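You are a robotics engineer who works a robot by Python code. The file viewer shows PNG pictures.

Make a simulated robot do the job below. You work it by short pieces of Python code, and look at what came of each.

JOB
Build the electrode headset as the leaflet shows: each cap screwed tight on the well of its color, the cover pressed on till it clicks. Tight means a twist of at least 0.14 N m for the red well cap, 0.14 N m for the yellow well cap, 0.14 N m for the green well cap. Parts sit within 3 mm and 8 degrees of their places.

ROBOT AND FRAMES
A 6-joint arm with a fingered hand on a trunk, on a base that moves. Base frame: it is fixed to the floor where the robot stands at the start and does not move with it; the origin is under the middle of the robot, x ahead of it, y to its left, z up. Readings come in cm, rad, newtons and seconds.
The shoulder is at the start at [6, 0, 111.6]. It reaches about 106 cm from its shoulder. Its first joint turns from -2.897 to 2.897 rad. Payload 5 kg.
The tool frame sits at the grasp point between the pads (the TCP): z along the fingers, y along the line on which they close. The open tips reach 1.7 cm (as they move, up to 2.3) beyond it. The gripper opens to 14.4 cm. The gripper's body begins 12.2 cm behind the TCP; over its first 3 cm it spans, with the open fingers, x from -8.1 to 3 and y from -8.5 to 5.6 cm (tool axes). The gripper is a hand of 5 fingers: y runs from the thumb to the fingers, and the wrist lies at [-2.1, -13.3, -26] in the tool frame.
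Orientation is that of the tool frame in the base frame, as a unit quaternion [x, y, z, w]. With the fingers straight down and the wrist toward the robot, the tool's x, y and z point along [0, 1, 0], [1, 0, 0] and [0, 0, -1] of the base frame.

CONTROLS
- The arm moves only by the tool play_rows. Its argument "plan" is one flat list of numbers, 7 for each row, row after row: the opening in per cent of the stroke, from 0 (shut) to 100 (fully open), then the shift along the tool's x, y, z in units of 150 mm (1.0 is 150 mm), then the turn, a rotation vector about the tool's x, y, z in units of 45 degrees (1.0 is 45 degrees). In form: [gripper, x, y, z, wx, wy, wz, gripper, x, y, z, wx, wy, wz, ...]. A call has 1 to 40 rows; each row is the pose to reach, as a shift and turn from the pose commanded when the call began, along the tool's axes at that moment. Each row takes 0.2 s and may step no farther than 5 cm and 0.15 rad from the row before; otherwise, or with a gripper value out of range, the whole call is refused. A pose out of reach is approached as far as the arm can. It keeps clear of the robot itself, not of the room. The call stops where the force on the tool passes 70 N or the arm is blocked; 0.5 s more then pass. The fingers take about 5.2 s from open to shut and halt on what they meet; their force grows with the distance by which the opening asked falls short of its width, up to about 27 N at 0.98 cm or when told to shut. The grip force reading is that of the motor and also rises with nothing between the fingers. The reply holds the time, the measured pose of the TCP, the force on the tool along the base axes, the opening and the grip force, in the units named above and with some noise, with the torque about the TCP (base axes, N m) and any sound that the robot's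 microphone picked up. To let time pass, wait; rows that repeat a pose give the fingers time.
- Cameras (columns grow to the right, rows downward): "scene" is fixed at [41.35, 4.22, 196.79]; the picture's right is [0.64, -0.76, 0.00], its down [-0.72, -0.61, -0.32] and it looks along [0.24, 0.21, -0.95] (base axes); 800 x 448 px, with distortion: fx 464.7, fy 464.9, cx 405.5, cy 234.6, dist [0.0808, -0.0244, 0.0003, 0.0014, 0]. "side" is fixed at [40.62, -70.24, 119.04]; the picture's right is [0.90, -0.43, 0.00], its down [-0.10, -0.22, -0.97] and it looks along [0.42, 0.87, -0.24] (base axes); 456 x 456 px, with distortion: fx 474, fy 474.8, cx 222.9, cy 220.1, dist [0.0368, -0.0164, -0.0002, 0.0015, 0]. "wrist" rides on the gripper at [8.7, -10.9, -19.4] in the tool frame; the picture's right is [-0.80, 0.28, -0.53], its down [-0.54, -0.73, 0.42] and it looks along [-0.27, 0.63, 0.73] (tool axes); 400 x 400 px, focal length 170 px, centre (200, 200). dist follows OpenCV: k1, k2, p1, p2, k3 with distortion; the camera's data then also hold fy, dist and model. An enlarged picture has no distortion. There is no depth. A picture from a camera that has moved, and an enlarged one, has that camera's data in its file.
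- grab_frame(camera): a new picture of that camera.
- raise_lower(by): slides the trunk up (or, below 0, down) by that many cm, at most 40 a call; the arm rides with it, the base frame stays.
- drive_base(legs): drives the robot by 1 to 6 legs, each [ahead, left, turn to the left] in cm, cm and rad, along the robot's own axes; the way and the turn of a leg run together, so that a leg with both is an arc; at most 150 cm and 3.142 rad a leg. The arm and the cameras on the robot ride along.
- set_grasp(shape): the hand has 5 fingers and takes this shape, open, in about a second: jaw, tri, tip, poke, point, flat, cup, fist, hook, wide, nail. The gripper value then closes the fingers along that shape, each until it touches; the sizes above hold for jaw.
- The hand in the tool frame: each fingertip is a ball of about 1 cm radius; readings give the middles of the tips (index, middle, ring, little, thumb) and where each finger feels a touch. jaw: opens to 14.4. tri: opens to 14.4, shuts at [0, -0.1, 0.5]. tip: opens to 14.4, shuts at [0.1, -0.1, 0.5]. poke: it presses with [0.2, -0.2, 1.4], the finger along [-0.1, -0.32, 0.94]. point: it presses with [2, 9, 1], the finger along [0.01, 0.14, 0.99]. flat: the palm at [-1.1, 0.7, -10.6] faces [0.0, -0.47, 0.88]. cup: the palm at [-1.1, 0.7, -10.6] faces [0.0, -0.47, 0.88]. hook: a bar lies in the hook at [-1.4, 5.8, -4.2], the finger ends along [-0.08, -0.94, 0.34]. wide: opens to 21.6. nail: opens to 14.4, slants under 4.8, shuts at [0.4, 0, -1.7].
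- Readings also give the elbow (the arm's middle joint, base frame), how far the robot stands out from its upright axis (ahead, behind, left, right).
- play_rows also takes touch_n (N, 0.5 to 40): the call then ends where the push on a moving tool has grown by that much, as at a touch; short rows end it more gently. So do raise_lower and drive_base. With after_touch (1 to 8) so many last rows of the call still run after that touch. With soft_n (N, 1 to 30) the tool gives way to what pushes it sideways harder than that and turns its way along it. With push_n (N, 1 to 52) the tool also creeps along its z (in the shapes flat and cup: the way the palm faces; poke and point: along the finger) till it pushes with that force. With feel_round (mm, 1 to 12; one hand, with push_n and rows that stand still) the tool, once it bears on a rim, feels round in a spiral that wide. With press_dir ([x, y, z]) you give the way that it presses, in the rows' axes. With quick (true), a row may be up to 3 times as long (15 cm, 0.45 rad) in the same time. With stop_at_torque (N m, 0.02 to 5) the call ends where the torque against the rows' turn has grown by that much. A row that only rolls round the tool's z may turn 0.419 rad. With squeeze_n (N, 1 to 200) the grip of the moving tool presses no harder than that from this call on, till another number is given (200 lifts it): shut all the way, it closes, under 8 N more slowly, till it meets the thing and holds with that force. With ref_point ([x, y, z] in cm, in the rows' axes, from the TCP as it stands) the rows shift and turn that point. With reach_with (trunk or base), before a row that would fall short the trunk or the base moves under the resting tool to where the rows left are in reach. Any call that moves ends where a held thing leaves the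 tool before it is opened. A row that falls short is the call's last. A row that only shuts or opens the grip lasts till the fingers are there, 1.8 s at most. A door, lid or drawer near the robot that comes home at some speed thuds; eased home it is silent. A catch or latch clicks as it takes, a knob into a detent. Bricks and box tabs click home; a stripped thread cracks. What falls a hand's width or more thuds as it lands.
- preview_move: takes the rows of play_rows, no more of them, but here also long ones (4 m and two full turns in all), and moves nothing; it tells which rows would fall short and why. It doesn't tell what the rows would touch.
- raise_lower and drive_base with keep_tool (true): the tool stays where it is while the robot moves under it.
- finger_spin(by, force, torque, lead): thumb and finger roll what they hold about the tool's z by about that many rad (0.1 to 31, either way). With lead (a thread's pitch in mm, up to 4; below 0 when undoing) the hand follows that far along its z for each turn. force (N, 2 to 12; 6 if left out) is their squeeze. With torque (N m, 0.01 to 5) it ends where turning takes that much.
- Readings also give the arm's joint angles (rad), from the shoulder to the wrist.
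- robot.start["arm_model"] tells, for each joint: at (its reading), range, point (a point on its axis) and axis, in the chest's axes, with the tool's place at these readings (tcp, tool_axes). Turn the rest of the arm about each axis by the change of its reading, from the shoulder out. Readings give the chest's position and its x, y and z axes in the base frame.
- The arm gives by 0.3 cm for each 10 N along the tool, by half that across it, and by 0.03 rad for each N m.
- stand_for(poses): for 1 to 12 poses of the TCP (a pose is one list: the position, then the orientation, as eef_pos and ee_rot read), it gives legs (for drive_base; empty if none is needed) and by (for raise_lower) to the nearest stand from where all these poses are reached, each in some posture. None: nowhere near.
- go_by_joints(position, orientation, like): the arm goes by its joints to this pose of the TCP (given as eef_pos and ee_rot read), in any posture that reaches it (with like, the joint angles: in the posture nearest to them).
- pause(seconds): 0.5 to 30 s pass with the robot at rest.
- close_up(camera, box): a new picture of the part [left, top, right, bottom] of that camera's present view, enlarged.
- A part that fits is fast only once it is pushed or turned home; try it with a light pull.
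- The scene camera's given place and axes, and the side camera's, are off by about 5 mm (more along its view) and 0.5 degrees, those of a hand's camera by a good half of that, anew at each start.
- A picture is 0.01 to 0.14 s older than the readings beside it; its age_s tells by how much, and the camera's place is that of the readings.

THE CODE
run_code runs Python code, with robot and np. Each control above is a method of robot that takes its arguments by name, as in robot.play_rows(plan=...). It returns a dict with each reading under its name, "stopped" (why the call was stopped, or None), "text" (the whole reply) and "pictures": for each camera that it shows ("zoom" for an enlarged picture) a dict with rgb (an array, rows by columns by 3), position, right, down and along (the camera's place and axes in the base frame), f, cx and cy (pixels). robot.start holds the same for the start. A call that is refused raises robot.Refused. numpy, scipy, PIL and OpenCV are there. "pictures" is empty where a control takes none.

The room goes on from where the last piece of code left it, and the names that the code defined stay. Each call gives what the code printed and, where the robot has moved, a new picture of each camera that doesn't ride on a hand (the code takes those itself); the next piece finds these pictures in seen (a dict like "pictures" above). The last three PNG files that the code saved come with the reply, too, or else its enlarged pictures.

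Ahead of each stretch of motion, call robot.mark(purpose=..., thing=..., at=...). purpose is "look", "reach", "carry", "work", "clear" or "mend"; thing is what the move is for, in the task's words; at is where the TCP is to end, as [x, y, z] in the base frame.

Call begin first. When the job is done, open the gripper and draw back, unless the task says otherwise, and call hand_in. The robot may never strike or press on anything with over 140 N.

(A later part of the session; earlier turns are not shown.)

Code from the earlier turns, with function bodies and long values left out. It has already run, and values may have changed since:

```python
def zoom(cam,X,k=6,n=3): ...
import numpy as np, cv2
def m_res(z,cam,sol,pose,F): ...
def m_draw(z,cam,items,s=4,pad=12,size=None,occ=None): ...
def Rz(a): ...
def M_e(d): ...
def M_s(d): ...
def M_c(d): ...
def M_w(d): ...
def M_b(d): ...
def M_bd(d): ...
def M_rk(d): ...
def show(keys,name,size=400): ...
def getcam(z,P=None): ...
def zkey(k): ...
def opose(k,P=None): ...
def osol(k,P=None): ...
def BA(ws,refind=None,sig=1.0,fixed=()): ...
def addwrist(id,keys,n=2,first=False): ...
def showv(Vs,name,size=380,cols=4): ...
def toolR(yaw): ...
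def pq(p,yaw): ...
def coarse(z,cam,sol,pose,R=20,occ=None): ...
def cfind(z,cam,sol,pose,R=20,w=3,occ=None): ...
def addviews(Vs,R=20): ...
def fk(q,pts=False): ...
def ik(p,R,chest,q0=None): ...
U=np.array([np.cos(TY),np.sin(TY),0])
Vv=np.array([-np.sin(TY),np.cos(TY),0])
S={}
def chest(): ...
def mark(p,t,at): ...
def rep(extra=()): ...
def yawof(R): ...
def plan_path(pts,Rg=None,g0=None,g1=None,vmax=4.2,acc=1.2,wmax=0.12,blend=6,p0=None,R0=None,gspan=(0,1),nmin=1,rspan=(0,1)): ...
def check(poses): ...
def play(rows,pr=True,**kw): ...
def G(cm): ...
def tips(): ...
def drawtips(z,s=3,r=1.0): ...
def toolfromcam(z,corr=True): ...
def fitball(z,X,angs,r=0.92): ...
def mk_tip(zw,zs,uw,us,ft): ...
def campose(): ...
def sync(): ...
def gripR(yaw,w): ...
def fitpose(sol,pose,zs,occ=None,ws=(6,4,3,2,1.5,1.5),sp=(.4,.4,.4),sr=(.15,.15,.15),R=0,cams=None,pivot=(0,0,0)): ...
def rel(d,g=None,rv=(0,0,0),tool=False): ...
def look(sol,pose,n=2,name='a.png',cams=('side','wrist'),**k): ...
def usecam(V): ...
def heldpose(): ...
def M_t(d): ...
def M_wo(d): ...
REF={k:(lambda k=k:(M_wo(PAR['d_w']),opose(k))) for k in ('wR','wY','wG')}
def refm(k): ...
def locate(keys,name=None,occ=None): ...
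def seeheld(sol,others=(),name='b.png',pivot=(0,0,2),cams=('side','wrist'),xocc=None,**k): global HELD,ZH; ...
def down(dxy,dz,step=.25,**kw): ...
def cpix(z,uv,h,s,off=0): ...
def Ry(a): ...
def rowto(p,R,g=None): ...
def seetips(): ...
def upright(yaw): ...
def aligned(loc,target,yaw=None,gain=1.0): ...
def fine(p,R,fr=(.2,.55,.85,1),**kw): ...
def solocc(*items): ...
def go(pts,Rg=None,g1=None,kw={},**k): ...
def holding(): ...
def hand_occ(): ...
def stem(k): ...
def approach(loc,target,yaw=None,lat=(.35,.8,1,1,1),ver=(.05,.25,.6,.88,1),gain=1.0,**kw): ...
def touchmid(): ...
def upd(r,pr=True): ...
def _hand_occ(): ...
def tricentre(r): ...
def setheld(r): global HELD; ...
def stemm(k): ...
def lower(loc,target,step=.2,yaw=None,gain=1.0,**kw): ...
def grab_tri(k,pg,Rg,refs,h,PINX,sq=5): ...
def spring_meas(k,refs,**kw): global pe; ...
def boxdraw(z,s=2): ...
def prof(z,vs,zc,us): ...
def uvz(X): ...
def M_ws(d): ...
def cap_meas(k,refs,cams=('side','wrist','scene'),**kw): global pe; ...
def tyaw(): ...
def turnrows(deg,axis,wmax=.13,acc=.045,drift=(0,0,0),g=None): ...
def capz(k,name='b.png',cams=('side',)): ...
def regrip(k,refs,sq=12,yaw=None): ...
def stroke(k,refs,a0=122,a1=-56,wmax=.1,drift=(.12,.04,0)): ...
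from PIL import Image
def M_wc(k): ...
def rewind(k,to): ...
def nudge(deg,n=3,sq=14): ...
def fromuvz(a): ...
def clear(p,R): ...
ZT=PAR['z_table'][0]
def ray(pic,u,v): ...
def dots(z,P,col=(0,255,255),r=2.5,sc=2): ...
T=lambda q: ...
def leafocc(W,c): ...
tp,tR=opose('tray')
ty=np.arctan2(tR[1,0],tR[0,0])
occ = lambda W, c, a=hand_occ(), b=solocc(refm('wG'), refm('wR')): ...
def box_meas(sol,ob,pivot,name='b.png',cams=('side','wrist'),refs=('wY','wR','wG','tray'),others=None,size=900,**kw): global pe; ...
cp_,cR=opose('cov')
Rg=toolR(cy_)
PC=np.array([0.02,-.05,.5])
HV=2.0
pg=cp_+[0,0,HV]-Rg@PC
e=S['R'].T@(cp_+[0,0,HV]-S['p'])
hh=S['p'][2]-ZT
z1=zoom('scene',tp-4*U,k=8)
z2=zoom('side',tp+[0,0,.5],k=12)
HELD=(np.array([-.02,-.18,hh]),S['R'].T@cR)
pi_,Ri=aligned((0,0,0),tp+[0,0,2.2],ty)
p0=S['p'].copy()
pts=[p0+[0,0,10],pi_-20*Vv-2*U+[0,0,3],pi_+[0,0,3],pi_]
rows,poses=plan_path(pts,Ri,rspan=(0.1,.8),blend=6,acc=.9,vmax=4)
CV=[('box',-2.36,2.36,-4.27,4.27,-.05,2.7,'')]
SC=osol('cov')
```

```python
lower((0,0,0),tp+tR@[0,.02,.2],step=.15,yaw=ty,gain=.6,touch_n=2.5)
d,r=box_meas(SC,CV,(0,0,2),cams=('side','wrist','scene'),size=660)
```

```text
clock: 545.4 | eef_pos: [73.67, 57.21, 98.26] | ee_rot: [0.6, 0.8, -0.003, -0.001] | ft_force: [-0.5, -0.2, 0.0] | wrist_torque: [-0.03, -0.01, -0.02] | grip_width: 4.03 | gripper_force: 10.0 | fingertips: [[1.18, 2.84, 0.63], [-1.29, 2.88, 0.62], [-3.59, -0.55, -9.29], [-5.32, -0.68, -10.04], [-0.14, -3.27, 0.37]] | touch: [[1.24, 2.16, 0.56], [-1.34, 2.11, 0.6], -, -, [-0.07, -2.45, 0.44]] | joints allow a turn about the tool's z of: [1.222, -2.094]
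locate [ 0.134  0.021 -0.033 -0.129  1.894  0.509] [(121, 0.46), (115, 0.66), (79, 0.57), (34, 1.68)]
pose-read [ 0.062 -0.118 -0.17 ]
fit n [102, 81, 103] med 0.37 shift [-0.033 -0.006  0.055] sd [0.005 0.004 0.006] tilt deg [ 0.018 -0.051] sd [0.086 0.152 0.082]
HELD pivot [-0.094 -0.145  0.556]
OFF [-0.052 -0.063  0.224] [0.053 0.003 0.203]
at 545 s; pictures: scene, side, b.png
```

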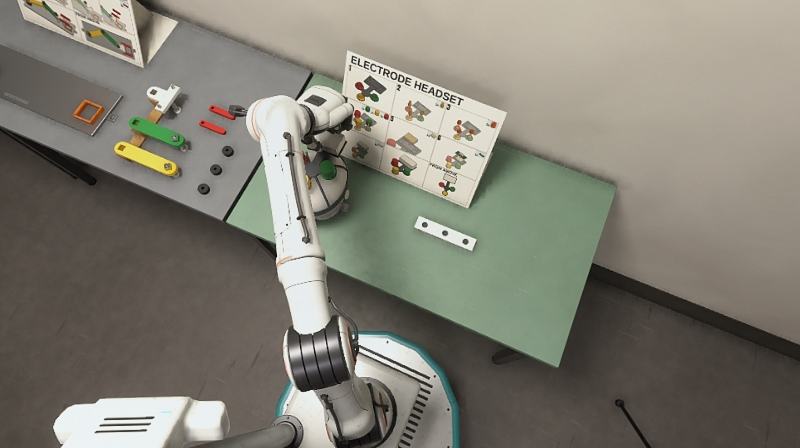

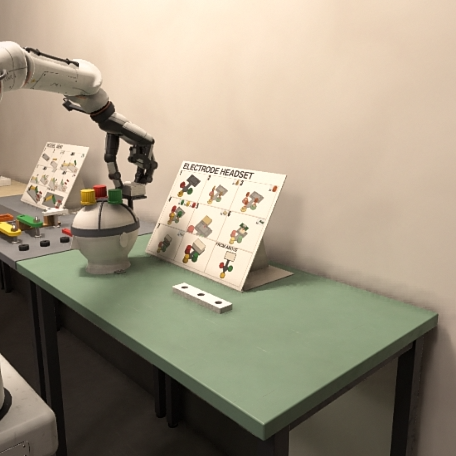

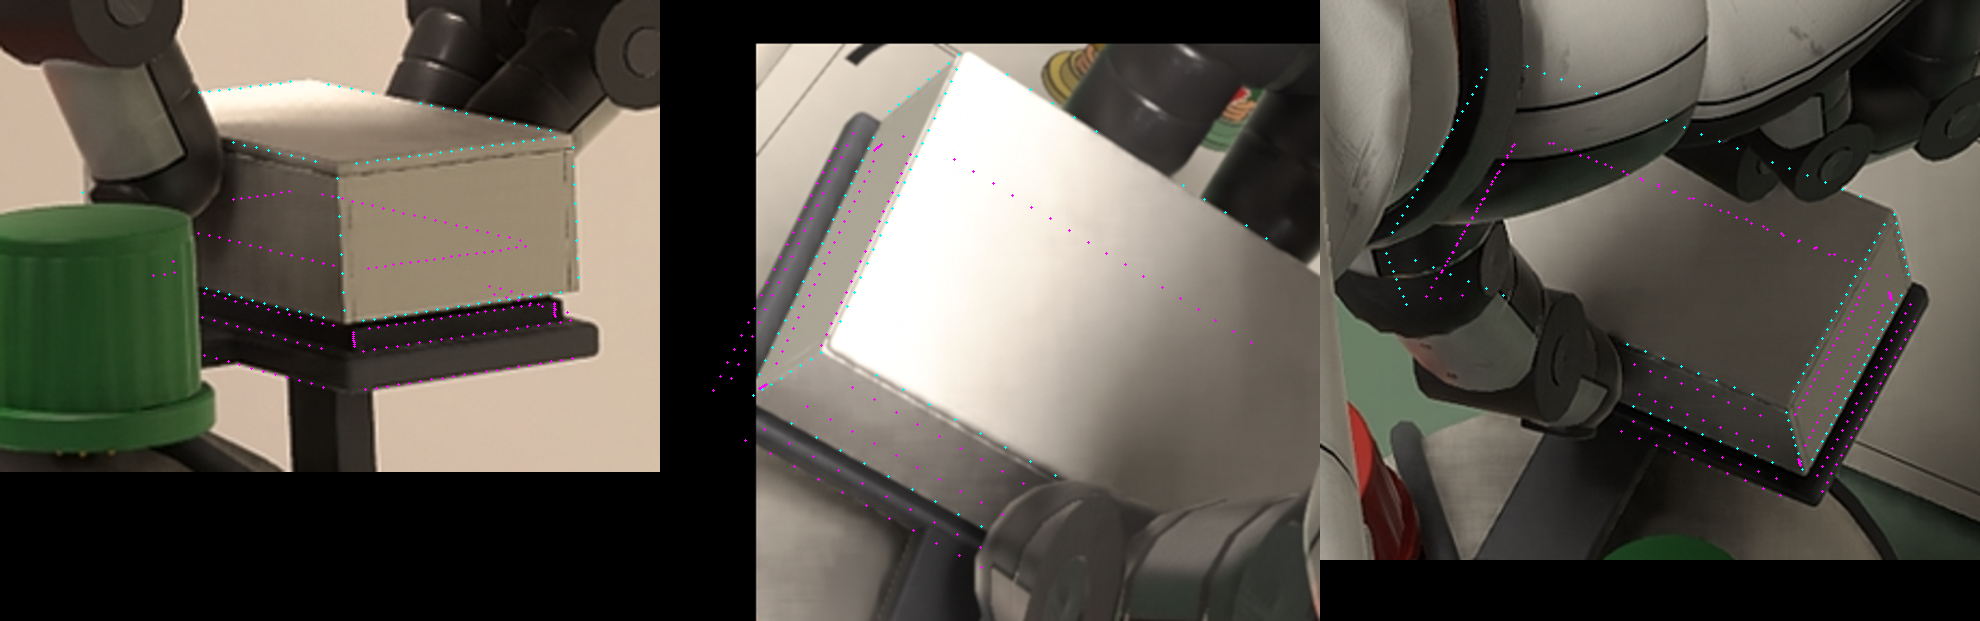

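```python
down((tR@[.035,.03,0])[:2],.8,step=.1,touch_n=2.5)
print(S['text'])
d,r=box_meas(SC,CV,(0,0,2),refs=('wY','wR','wG'),cams=('side','wrist','scene'),size=660)
```

```text
clock: 546.6 | eef_pos: [73.64, 57.25, 98.15] | ee_rot: [0.6, 0.8, -0.003, -0.001] | ft_force: [-0.5, 0.9, 0.8] | wrist_torque: [0.03, 0.0, 0.01] | grip_width: 4.03 | gripper_force: 9.6 | fingertips: [[1.18, 2.84, 0.63], [-1.27, 2.89, 0.47], [-3.59, -0.55, -9.29], [-5.32, -0.68, -10.04], [-0.14, -3.27, 0.37]] | touch: [[1.19, 2.03, 0.61], [-1.3, 2.14, 0.66], -, -, [-0.13, -2.47, 0.47]] | joints allow a turn about the tool's z of: [1.222, -2.094] | stopped in row 3: the force on the tool changed by as much as was asked; the commanded pose now lies on the row's line, as far along as the tool got
clock: 546.6
eef_pos: [73.64, 57.25, 98.15]
ee_rot: [0.6, 0.8, -0.003, -0.001]
ft_force: [-0.5, 0.9, 0.8]
wrist_torque: [0.03, 0.0, 0.01]
grip_width: 4.03
gripper_force: 9.6
shape: tri
fingertips: [[1.18, 2.84, 0.63], [-1.27, 2.89, 0.47], [-3.59, -0.55, -9.29], [-5.32, -0.68, -10.04], [-0.14, -3.27, 0.37]]
touch: [[1.19, 2.03, 0.61], [-1.3, 2.14, 0.66], -, -, [-0.13, -2.47, 0.47]]
joint angles: [-0.651, 0.202, 0.0, 1.417, -0.773, 1.213, 0.457]
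elbow: [37.1, 18.08, 122.44]
joints allow a turn about the tool's z of: [1.222, -2.094]
trunk travel left (down, up): [-29.5, 29.5]
robot x, y, heading: [24.91, 7.65, 0.291]
stands out: [69.1, 31.9, 44.4, 31.9]
chest position: [25.14, 7.56, 88.59]
chest axes: [[0.9583, 0.2859, -0.0008], [-0.2859, 0.9583, -0.0013], [0.0004, 0.0014, 1.0]]
stopped in row 3: the force on the tool changed by as much as was asked; the commanded pose now lies on the row's line, as far along as the tool got
locate [0.035 0.068 0.096 1.285 0.735 0.068] [(121, 0.51), (118, 0.58), (76, 0.49)]
pose-read [ 0.117 -0.107 -0.131]
fit n [101, 82, 103] med 0.34 shift [ 0.02  -0.019 -0.089] sd [0.005 0.004 0.005] tilt deg [-0.205 -0.278] sd [0.082 0.149 0.078]
HELD pivot [-0.118 -0.131  0.645]
OFF [ 0.012 -0.039  0.063] [ 0.209 -0.275  0.173]
at 547 s; pictures: scene, side, b.png
```

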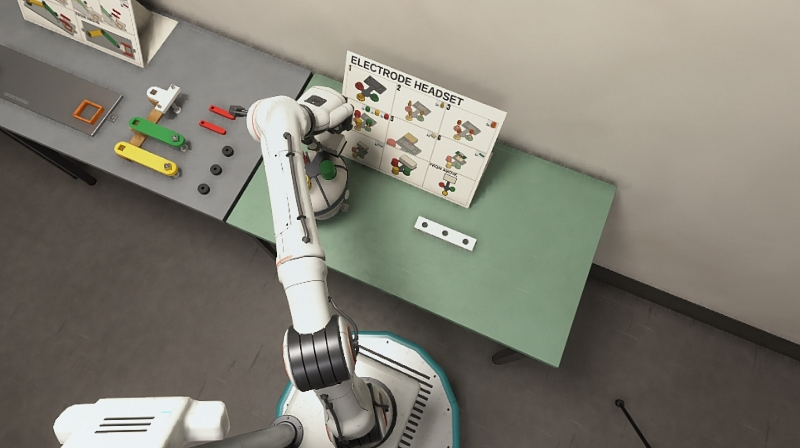

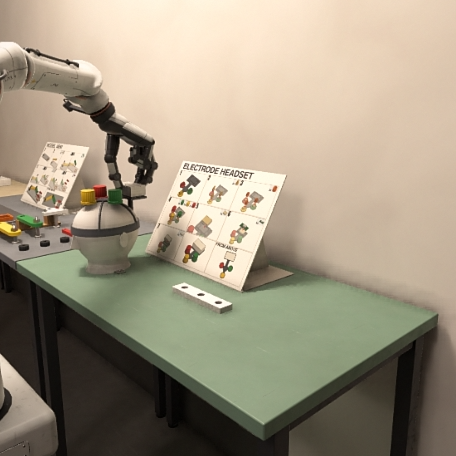

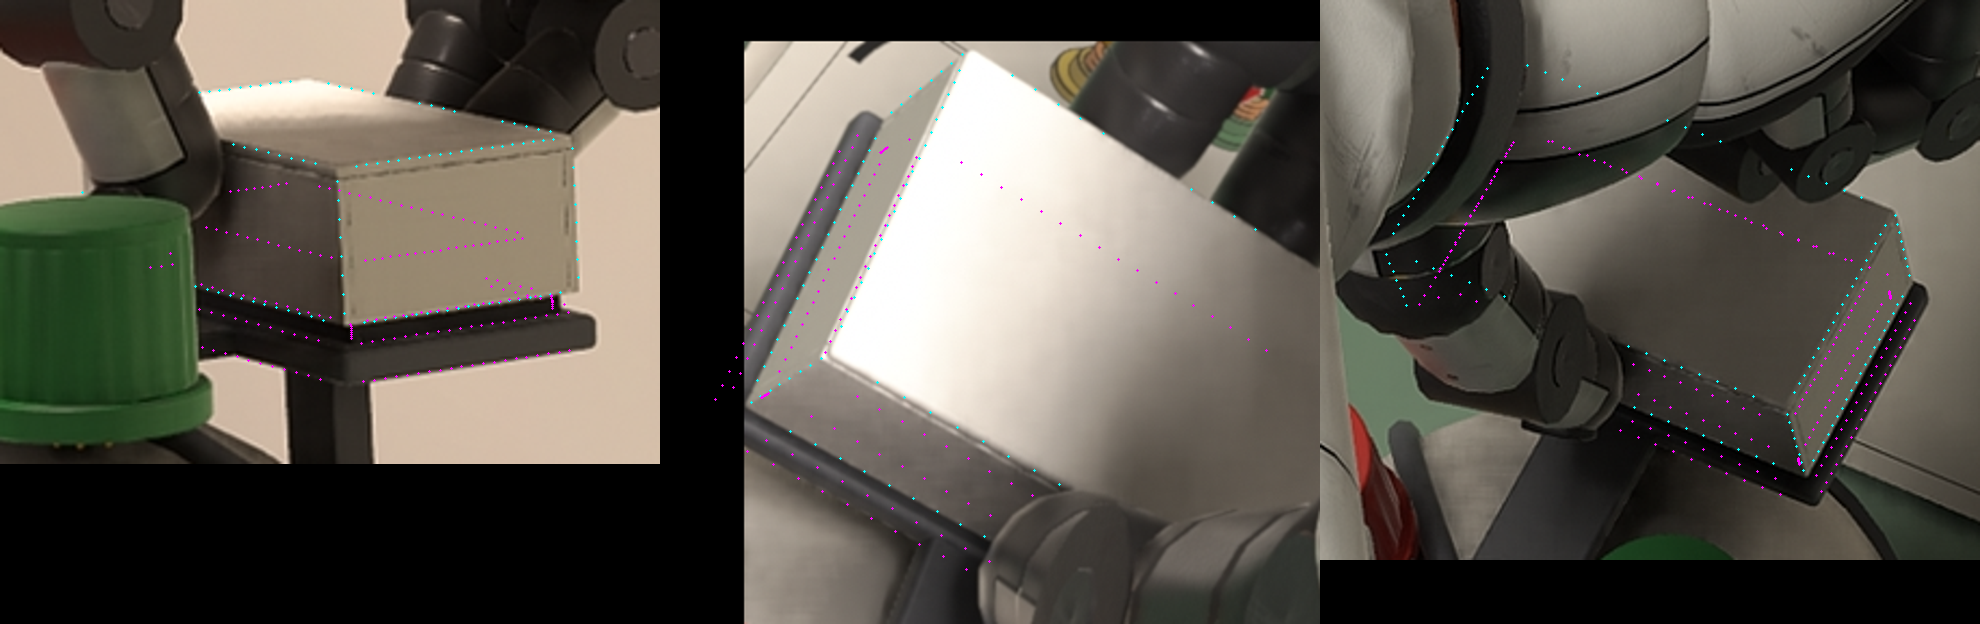

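```python
mark('work','cover',S['p']-[0,0,.35])
play([rel([0,0,0])]*4,push_n=4)
d,r=box_meas(SC,CV,(0,0,2),refs=('wY','wR','wG'),cams=('side','wrist','scene'),size=660)
print(tR.T@np.array(S['wrist_torque']),tR.T@np.array(S['ft_force']))
```

```text
clock: 547.5 | eef_pos: [73.63, 57.23, 98.1] | ee_rot: [0.6, 0.8, -0.002, -0.001] | ft_force: [-0.9, 0.7, 3.6] | mean force: [-0.32, 1.32, 2.56] | wrist_torque: [0.03, -0.03, 0.0] | grip_width: 4.01 | gripper_force: 10.4 | fingertips: [[1.18, 2.84, 0.63], [-1.27, 2.89, 0.47], [-3.59, -0.55, -9.29], [-5.32, -0.68, -10.04], [-0.06, -3.39, 0.41]] | touch: [[1.23, 2.12, 0.6], [-1.32, 2.12, 0.57], -, -, [-0.04, -2.46, 0.36]] | joints allow a turn about the tool's z of: [1.222, -2.094]
locate [ 0.082  0.084  0.182  1.514  1.768 -0.178] [(121, 0.52), (118, 0.62), (76, 0.47)]
pose-read [ 0.11  -0.102 -0.117]
fit n [102, 79, 105] med 0.31 shift [0.001 0.008 0.011] sd [0.005 0.004 0.005] tilt deg [-0.706 -0.442] sd [0.083 0.152 0.081]
HELD pivot [-0.111 -0.127  0.634]
OFF [ 0.014 -0.041  0.038] [ 0.225 -0.802  0.142]
[ 0.02  -0.037  0.   ] [-0.667  0.925  3.6  ]
at 548 s; pictures: scene, side, b.png
```

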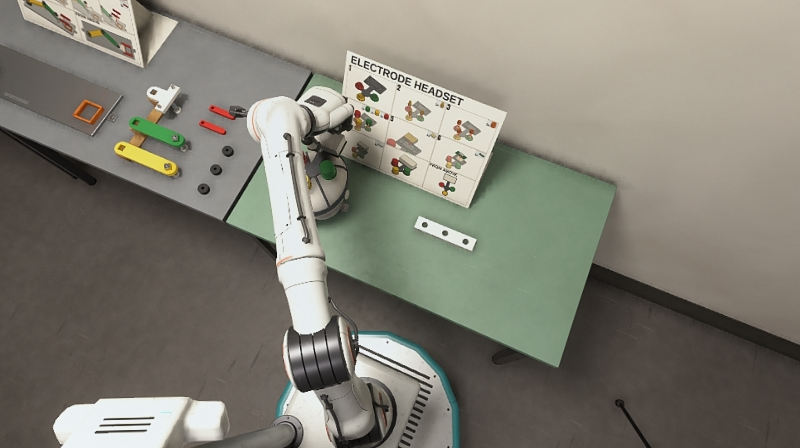

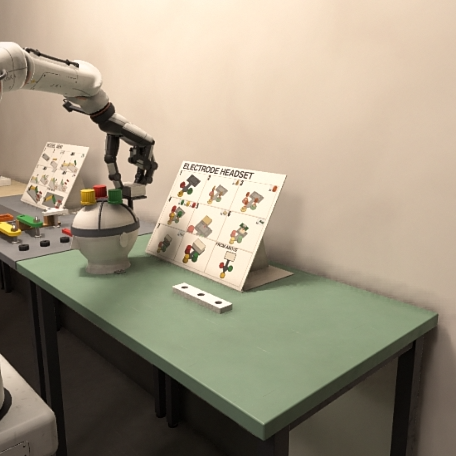

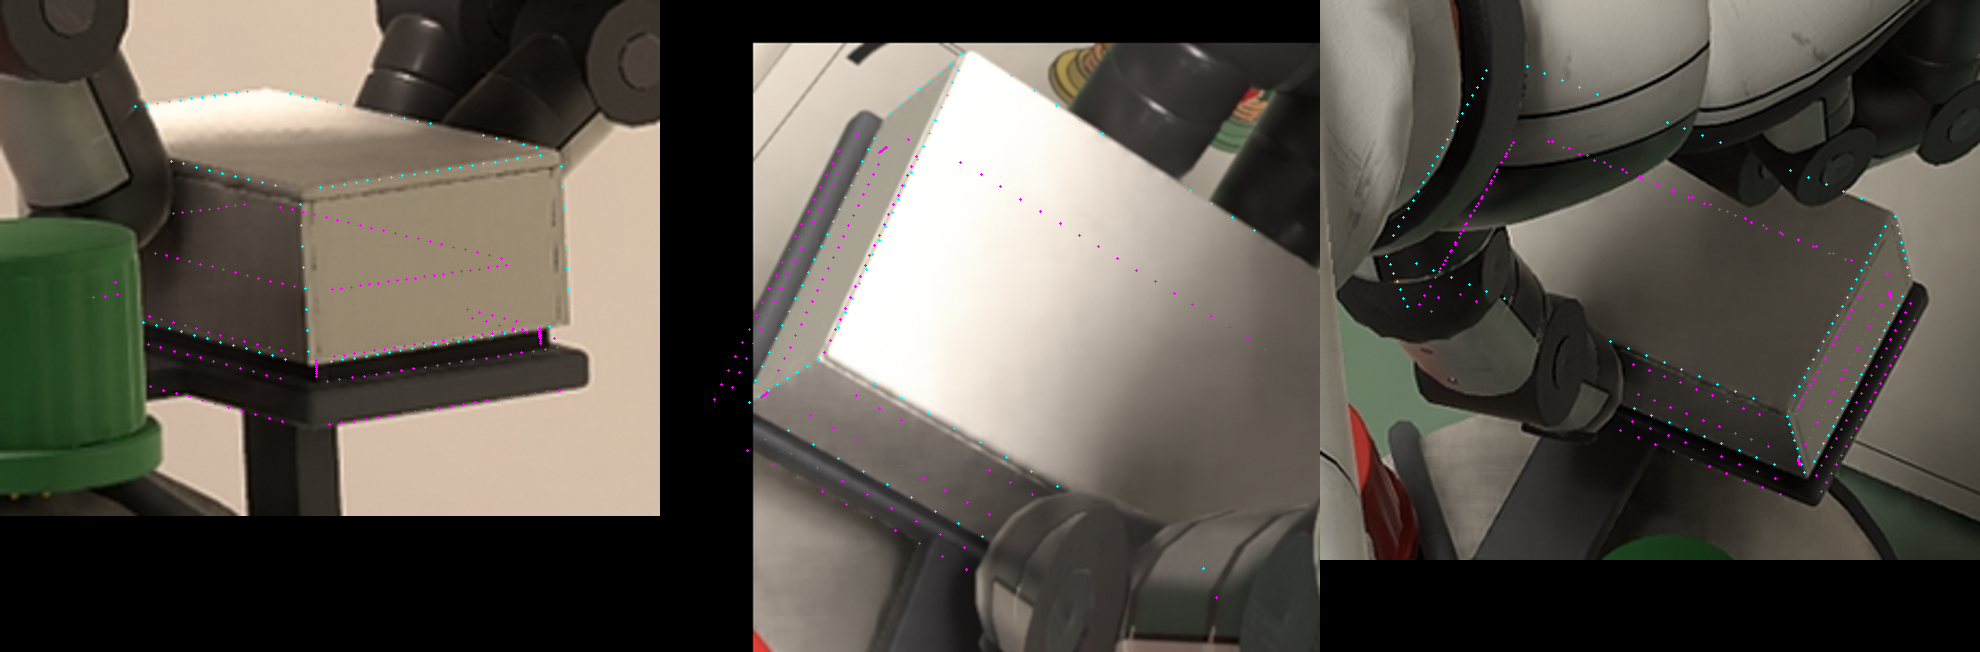

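```python
play([rel(tR@np.array([.085,.035,0])*a) for a in (.3,.65,1,1,1)],push_n=2)
d,r=box_meas(SC,CV,(0,0,2),refs=('wY','wR','wG'),cams=('side','wrist','scene'),size=660)
print(tR.T@np.array(S['wrist_torque']),tR.T@np.array(S['ft_force']))
```

```text
clock: 548.7 | eef_pos: [73.94, 57.06, 97.95] | ee_rot: [0.6, 0.8, -0.002, -0.001] | ft_force: [0.6, 0.2, -0.2] | mean force: [-0.27, 0.32, 0.72] | wrist_torque: [0.0, 0.0, 0.02] | grip_width: 3.99 | gripper_force: 10.5 | fingertips: [[1.18, 2.84, 0.63], [-1.39, 2.91, 0.63], [-3.59, -0.55, -9.29], [-5.32, -0.68, -10.04], [-0.09, -3.33, 0.37]] | touch: [[1.23, 2.1, 0.65], [-1.27, 2.07, 0.58], -, -, [-0.02, -2.47, 0.43]] | joints allow a turn about the tool's z of: [1.222, -2.094]
locate [-0.061  0.05   0.036  1.067 -0.229  1.335] [(121, 0.55), (117, 0.53), (77, 0.5)]
pose-read [-0.098  0.082 -0.103]
fit n [102, 83, 106] med 0.29 shift [-0.009  0.003  0.001] sd [0.005 0.004 0.005] tilt deg [-0.073 -0.548] sd [0.08  0.142 0.077]
HELD pivot [-0.106 -0.135  0.633]
OFF [ 0.084 -0.041 -0.096] [ 0.505 -0.225  0.15 ]
[0.   0.   0.02] [ 0.632  0.023 -0.2  ]
at 549 s; pictures: scene, side, b.png
```

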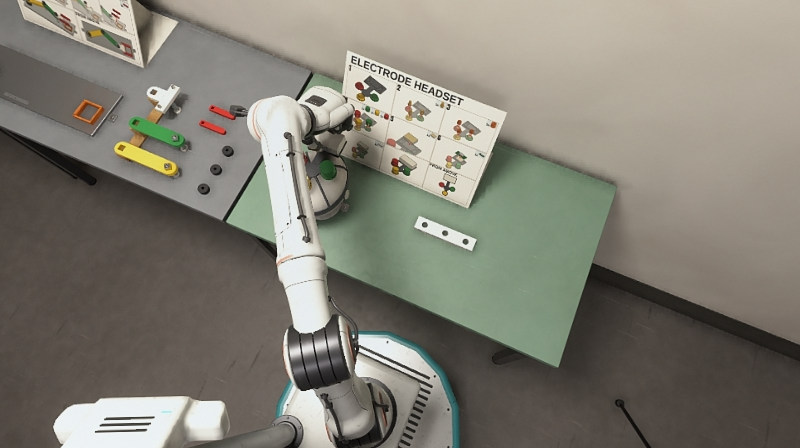

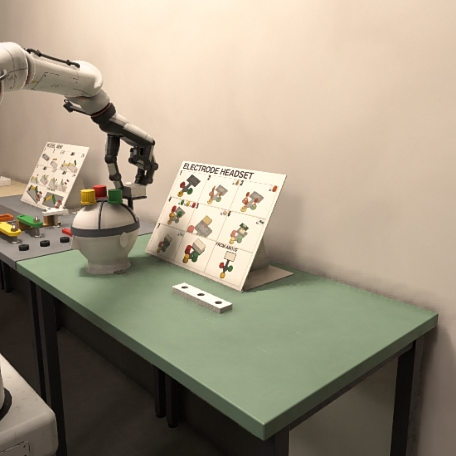

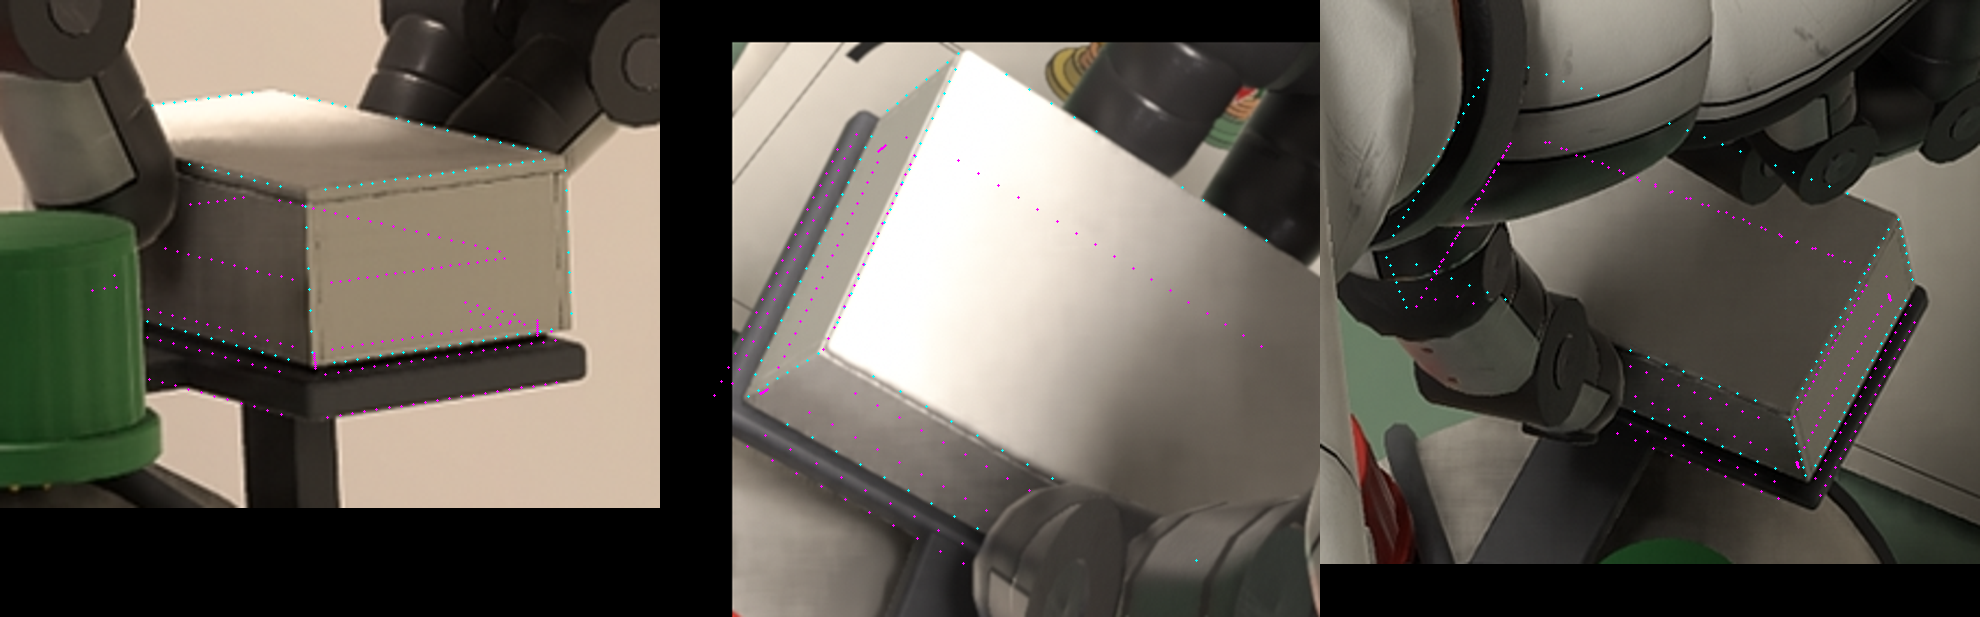

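```python
r_=play([rel([0,0,0])]*8,push_n=12,squeeze_n=18)
d,r=box_meas(SC,CV,(0,0,2),refs=('wY','wR','wG'),cams=('side','wrist','scene'),size=660,ws=(5,3,2,1.5,1.5))
print(tR.T@np.array(S['wrist_torque']),tR.T@np.array(S['ft_force']))
```

```text
clock: 550.5 | eef_pos: [73.75, 57.15, 97.69] | ee_rot: [0.6, 0.8, -0.001, -0.001] | ft_force: [-1.5, 0.1, 11.2] | mean force: [-1.37, 0.27, 9.82] | wrist_torque: [0.0, 0.04, -0.02] | grip_width: 4.07 | gripper_force: 17.9 | fingertips: [[1.34, 2.89, 0.54], [-1.27, 2.93, 0.51], [-3.59, -0.55, -9.29], [-5.32, -0.68, -10.04], [0.04, -3.28, 0.34]] | touch: [[1.31, 2.1, 0.47], [-1.36, 2.04, 0.55], -, -, [0.06, -2.52, 0.41]] | joints allow a turn about the tool's z of: [1.222, -2.094] | heard: snap
locate [ 0.048  0.121  0.037 -0.028  0.555 -0.311] [(119, 0.51), (117, 0.56), (79, 0.46)]
pose-read [ 0.061  0.042 -0.185]
fit n [103, 83, 100] med 0.31 shift [0.004 0.013 0.111] sd [0.005 0.004 0.005] tilt deg [-0.307 -0.222] sd [0.08  0.146 0.077]
HELD pivot [-0.095 -0.128  0.522]
OFF [ 0.084  0.014 -0.329] [ 0.126 -0.358  0.09 ]
[ 0.011  0.038 -0.02 ] [-1.411  0.518 11.2  ]
at 551 s; pictures: scene, side, b.png
```

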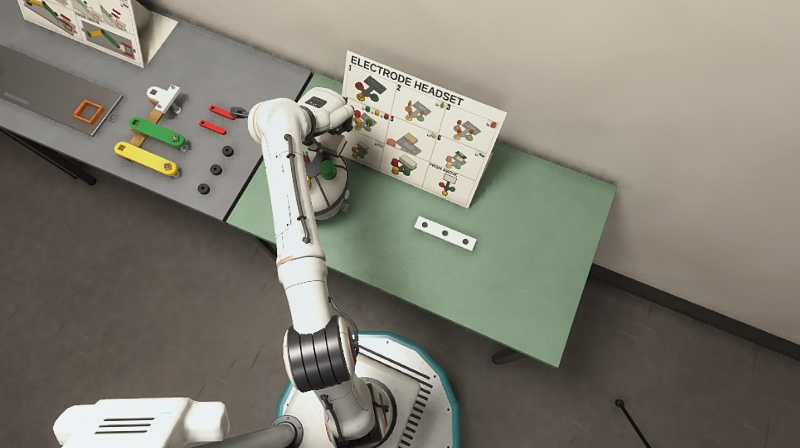

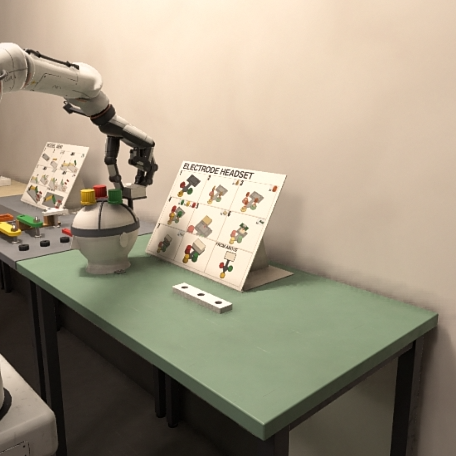

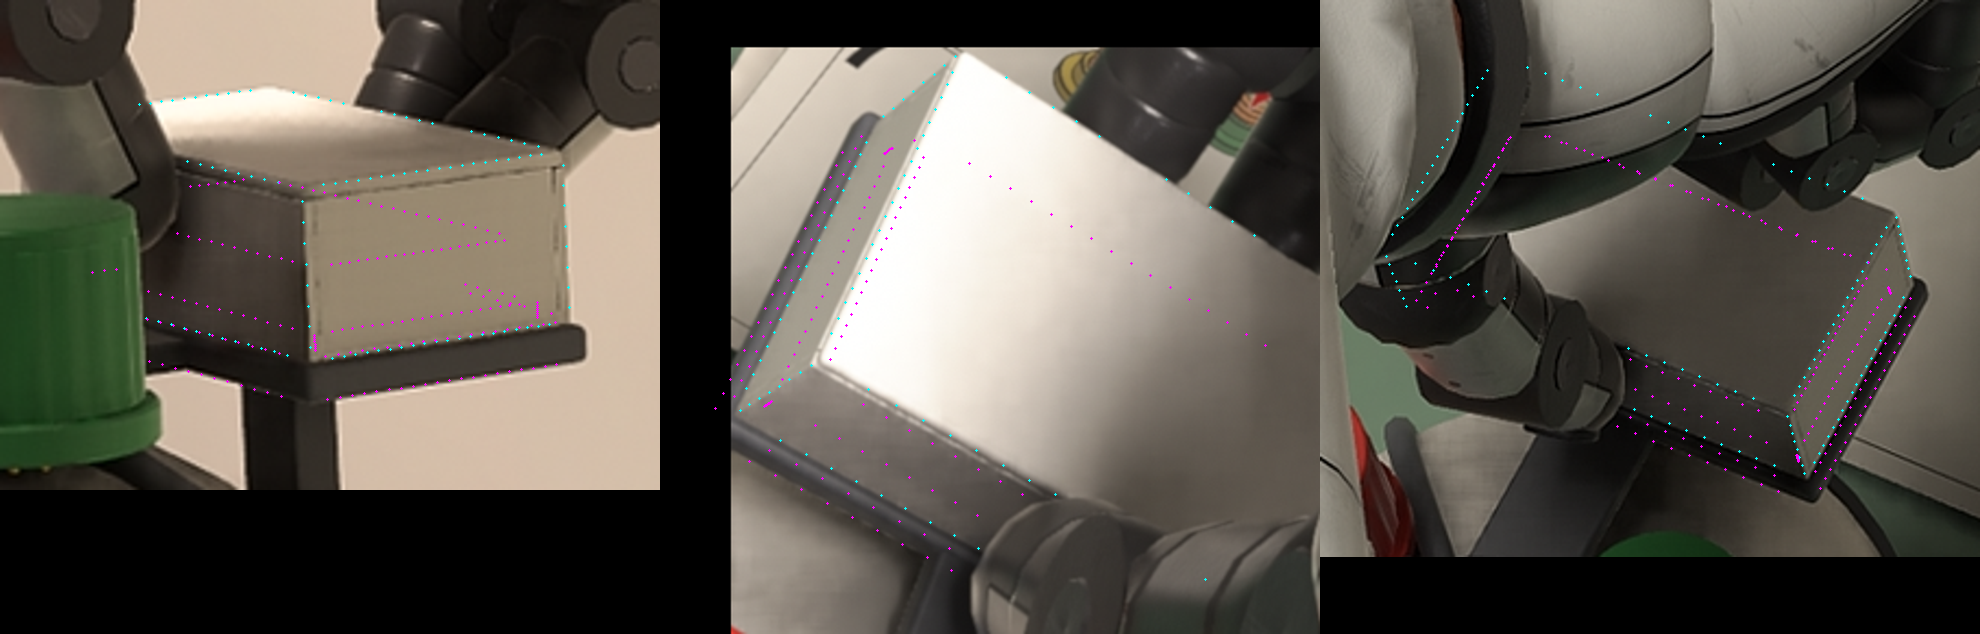

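```python
play([rel([0,0,z]) for z in (.2,.38,.5,.5,.5)],squeeze_n=10)
d,r=box_meas(SC,CV,(0,0,2),refs=('wY','wR','wG'),cams=('side','wrist','scene'),size=660,ws=(5,3,2,1.5,1.5))
```

```text
clock: 551.6 | eef_pos: [73.73, 57.23, 97.65] | ee_rot: [0.601, 0.799, -0.002, -0.001] | ft_force: [-0.3, -1.7, 3.9] | mean force: [0.6, -0.62, 4.05] | wrist_torque: [0.05, 0.0, -0.03] | grip_width: 3.99 | gripper_force: 10.2 | fingertips: [[1.2, 2.94, 0.67], [-1.27, 2.93, 0.51], [-3.59, -0.55, -9.29], [-5.32, -0.68, -10.04], [-0.12, -3.32, 0.44]] | touch: [[1.11, 2.17, 0.63], [-1.28, 2.07, 0.45], -, -, [-0.07, -2.53, 0.4]] | joints allow a turn about the tool's z of: [1.222, -2.094]
locate [0.104 0.092 0.064 0.311 2.258 0.347] [(119, 0.49), (117, 0.72), (80, 0.52)]
pose-read [ 0.078 -0.019 -0.058]
fit n [103, 82, 106] med 0.31 shift [ 0.006 -0.01  -0.082] sd [0.005 0.004 0.005] tilt deg [-0.223 -0.209] sd [0.079 0.145 0.08 ]
HELD pivot [-0.106 -0.125  0.604]
OFF [ 0.086  0.021 -0.324] [ 0.137 -0.273  0.118]
at 552 s; pictures: scene, side, b.png
```

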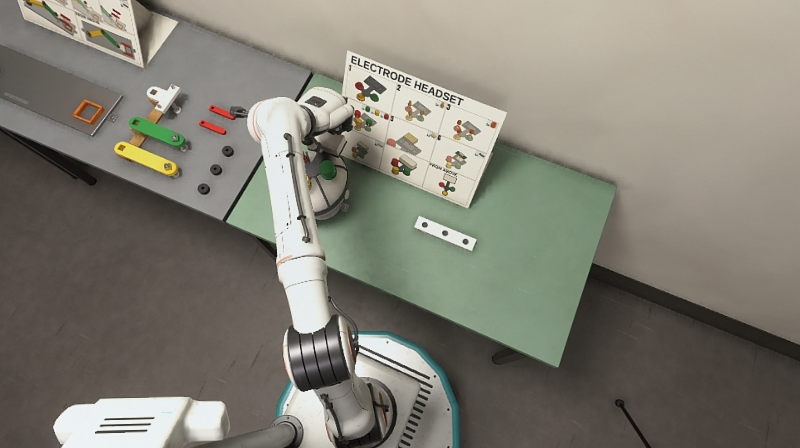

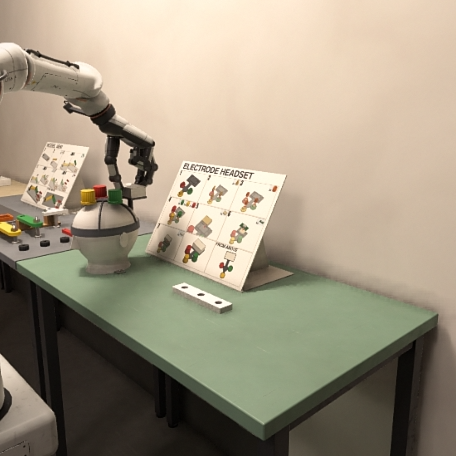

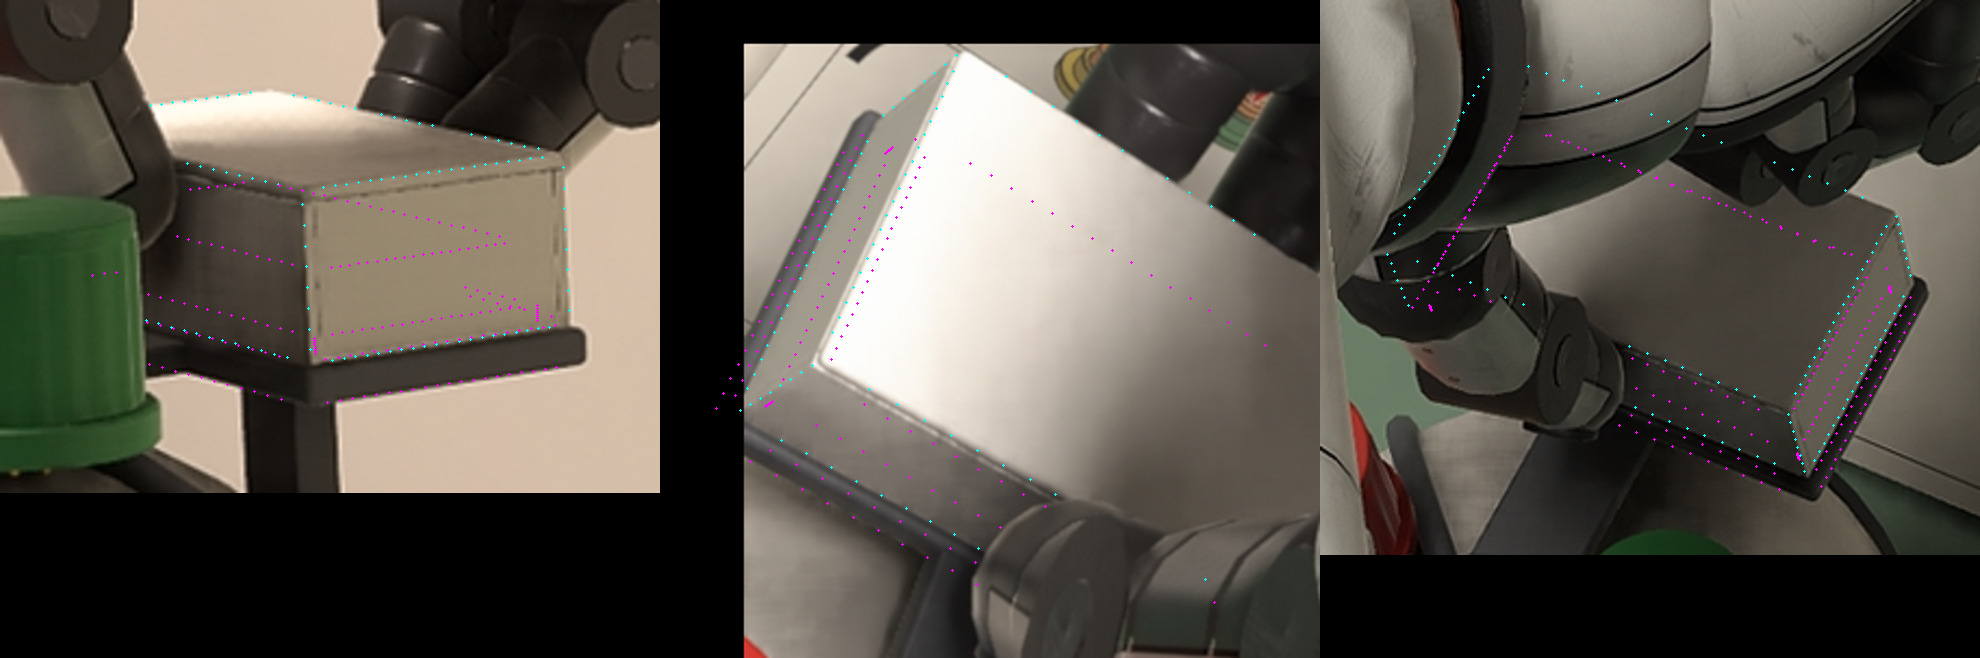

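```python
play([rel([0,0,z]) for z in (.12,.24,.32,.32,.32)])
d,r=box_meas(SC,CV,(0,0,2),refs=('wY','wR','wG'),cams=('side','wrist','scene'),size=660,ws=(5,3,2,1.5,1.5))
```

```text
clock: 552.7 | eef_pos: [73.72, 57.2, 97.69] | ee_rot: [0.6, 0.8, -0.002, -0.001] | ft_force: [1.2, 3.1, -1.0] | mean force: [1.01, 3.22, -1.23] | wrist_torque: [0.05, -0.07, 0.03] | grip_width: 4.0 | gripper_force: 10.1 | fingertips: [[1.2, 2.94, 0.67], [-1.27, 2.93, 0.51], [-3.59, -0.55, -9.29], [-5.32, -0.68, -10.04], [0.03, -3.31, 0.45]] | touch: [[1.19, 2.07, 0.6], [-1.34, 2.19, 0.45], -, -, [0.0, -2.46, 0.34]] | joints allow a turn about the tool's z of: [1.222, -2.094]
locate [0.105 0.082 0.061 0.362 2.106 0.463] [(121, 0.59), (118, 0.65), (76, 0.5)]
pose-read [ 0.071 -0.011 -0.054]
fit n [103, 80, 105] med 0.32 shift [ 0.017  0.021 -0.043] sd [0.005 0.004 0.005] tilt deg [-0.164 -0.234] sd [0.08  0.148 0.079]
HELD pivot [-0.091 -0.103  0.647]
OFF [ 0.084  0.021 -0.322] [ 0.178 -0.223  0.135]
at 553 s; pictures: scene, side, b.png
```

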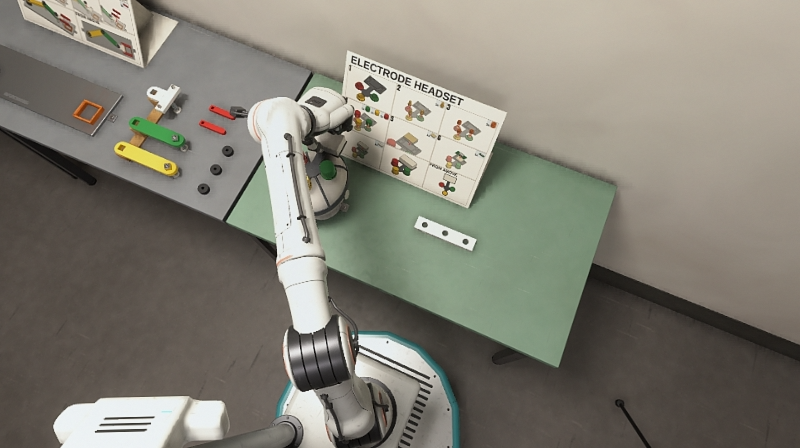

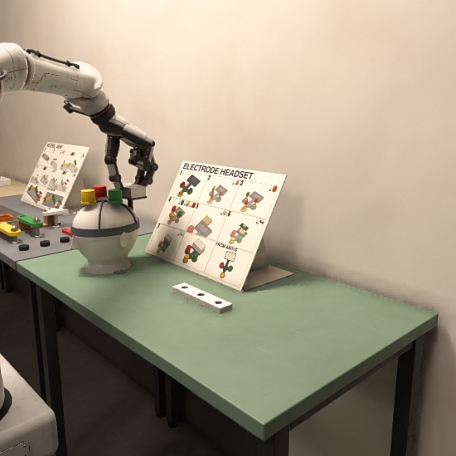

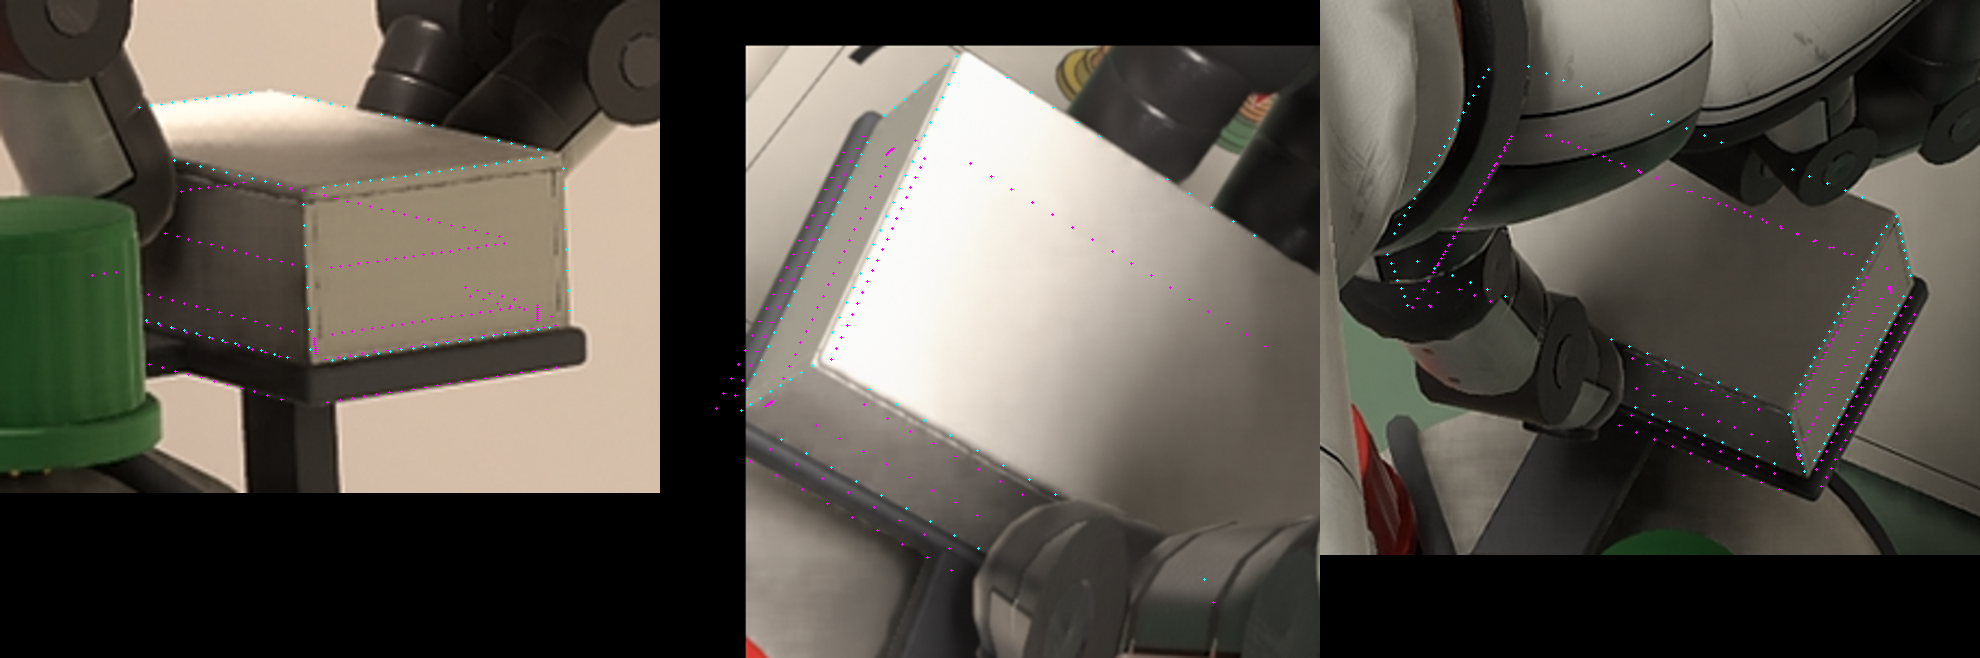

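```python
play([rel(np.array([.015,.045,.1])*a) for a in (.6,1,1,1)])
d,r=box_meas(SC,CV,(0,0,2),refs=('wY','wR','wG'),cams=('side','wrist','scene'),size=660,ws=(5,3,2,1.5,1.5))
```

```text
clock: 553.6 | eef_pos: [73.73, 57.23, 97.7] | ee_rot: [0.6, 0.8, -0.002, -0.002] | ft_force: [-0.1, -0.4, -1.6] | mean force: [-0.57, 1.54, -1.71] | wrist_torque: [0.02, -0.08, -0.03] | grip_width: 4.0 | gripper_force: 10.4 | fingertips: [[1.2, 2.94, 0.67], [-1.27, 2.93, 0.51], [-3.59, -0.55, -9.29], [-5.32, -0.68, -10.04], [-0.1, -3.3, 0.38]] | touch: [[1.16, 2.1, 0.6], [-1.25, 2.1, 0.44], -, -, [-0.17, -2.54, 0.44]] | joints allow a turn about the tool's z of: [1.222, -2.094]
locate [ 0.104  0.091  0.063  0.313  2.537 -0.048] [(120, 0.5), (117, 0.7), (79, 0.48)]
pose-read [ 0.079 -0.033 -0.061]
fit n [102, 81, 105] med 0.3 shift [-0.017 -0.007 -0.003] sd [0.005 0.004 0.005] tilt deg [-0.175 -0.22 ] sd [0.08  0.146 0.081]
HELD pivot [-0.092 -0.121  0.65 ]
OFF [ 0.084  0.021 -0.322] [ 0.162 -0.23   0.119]
at 554 s; pictures: scene, side, b.png
```

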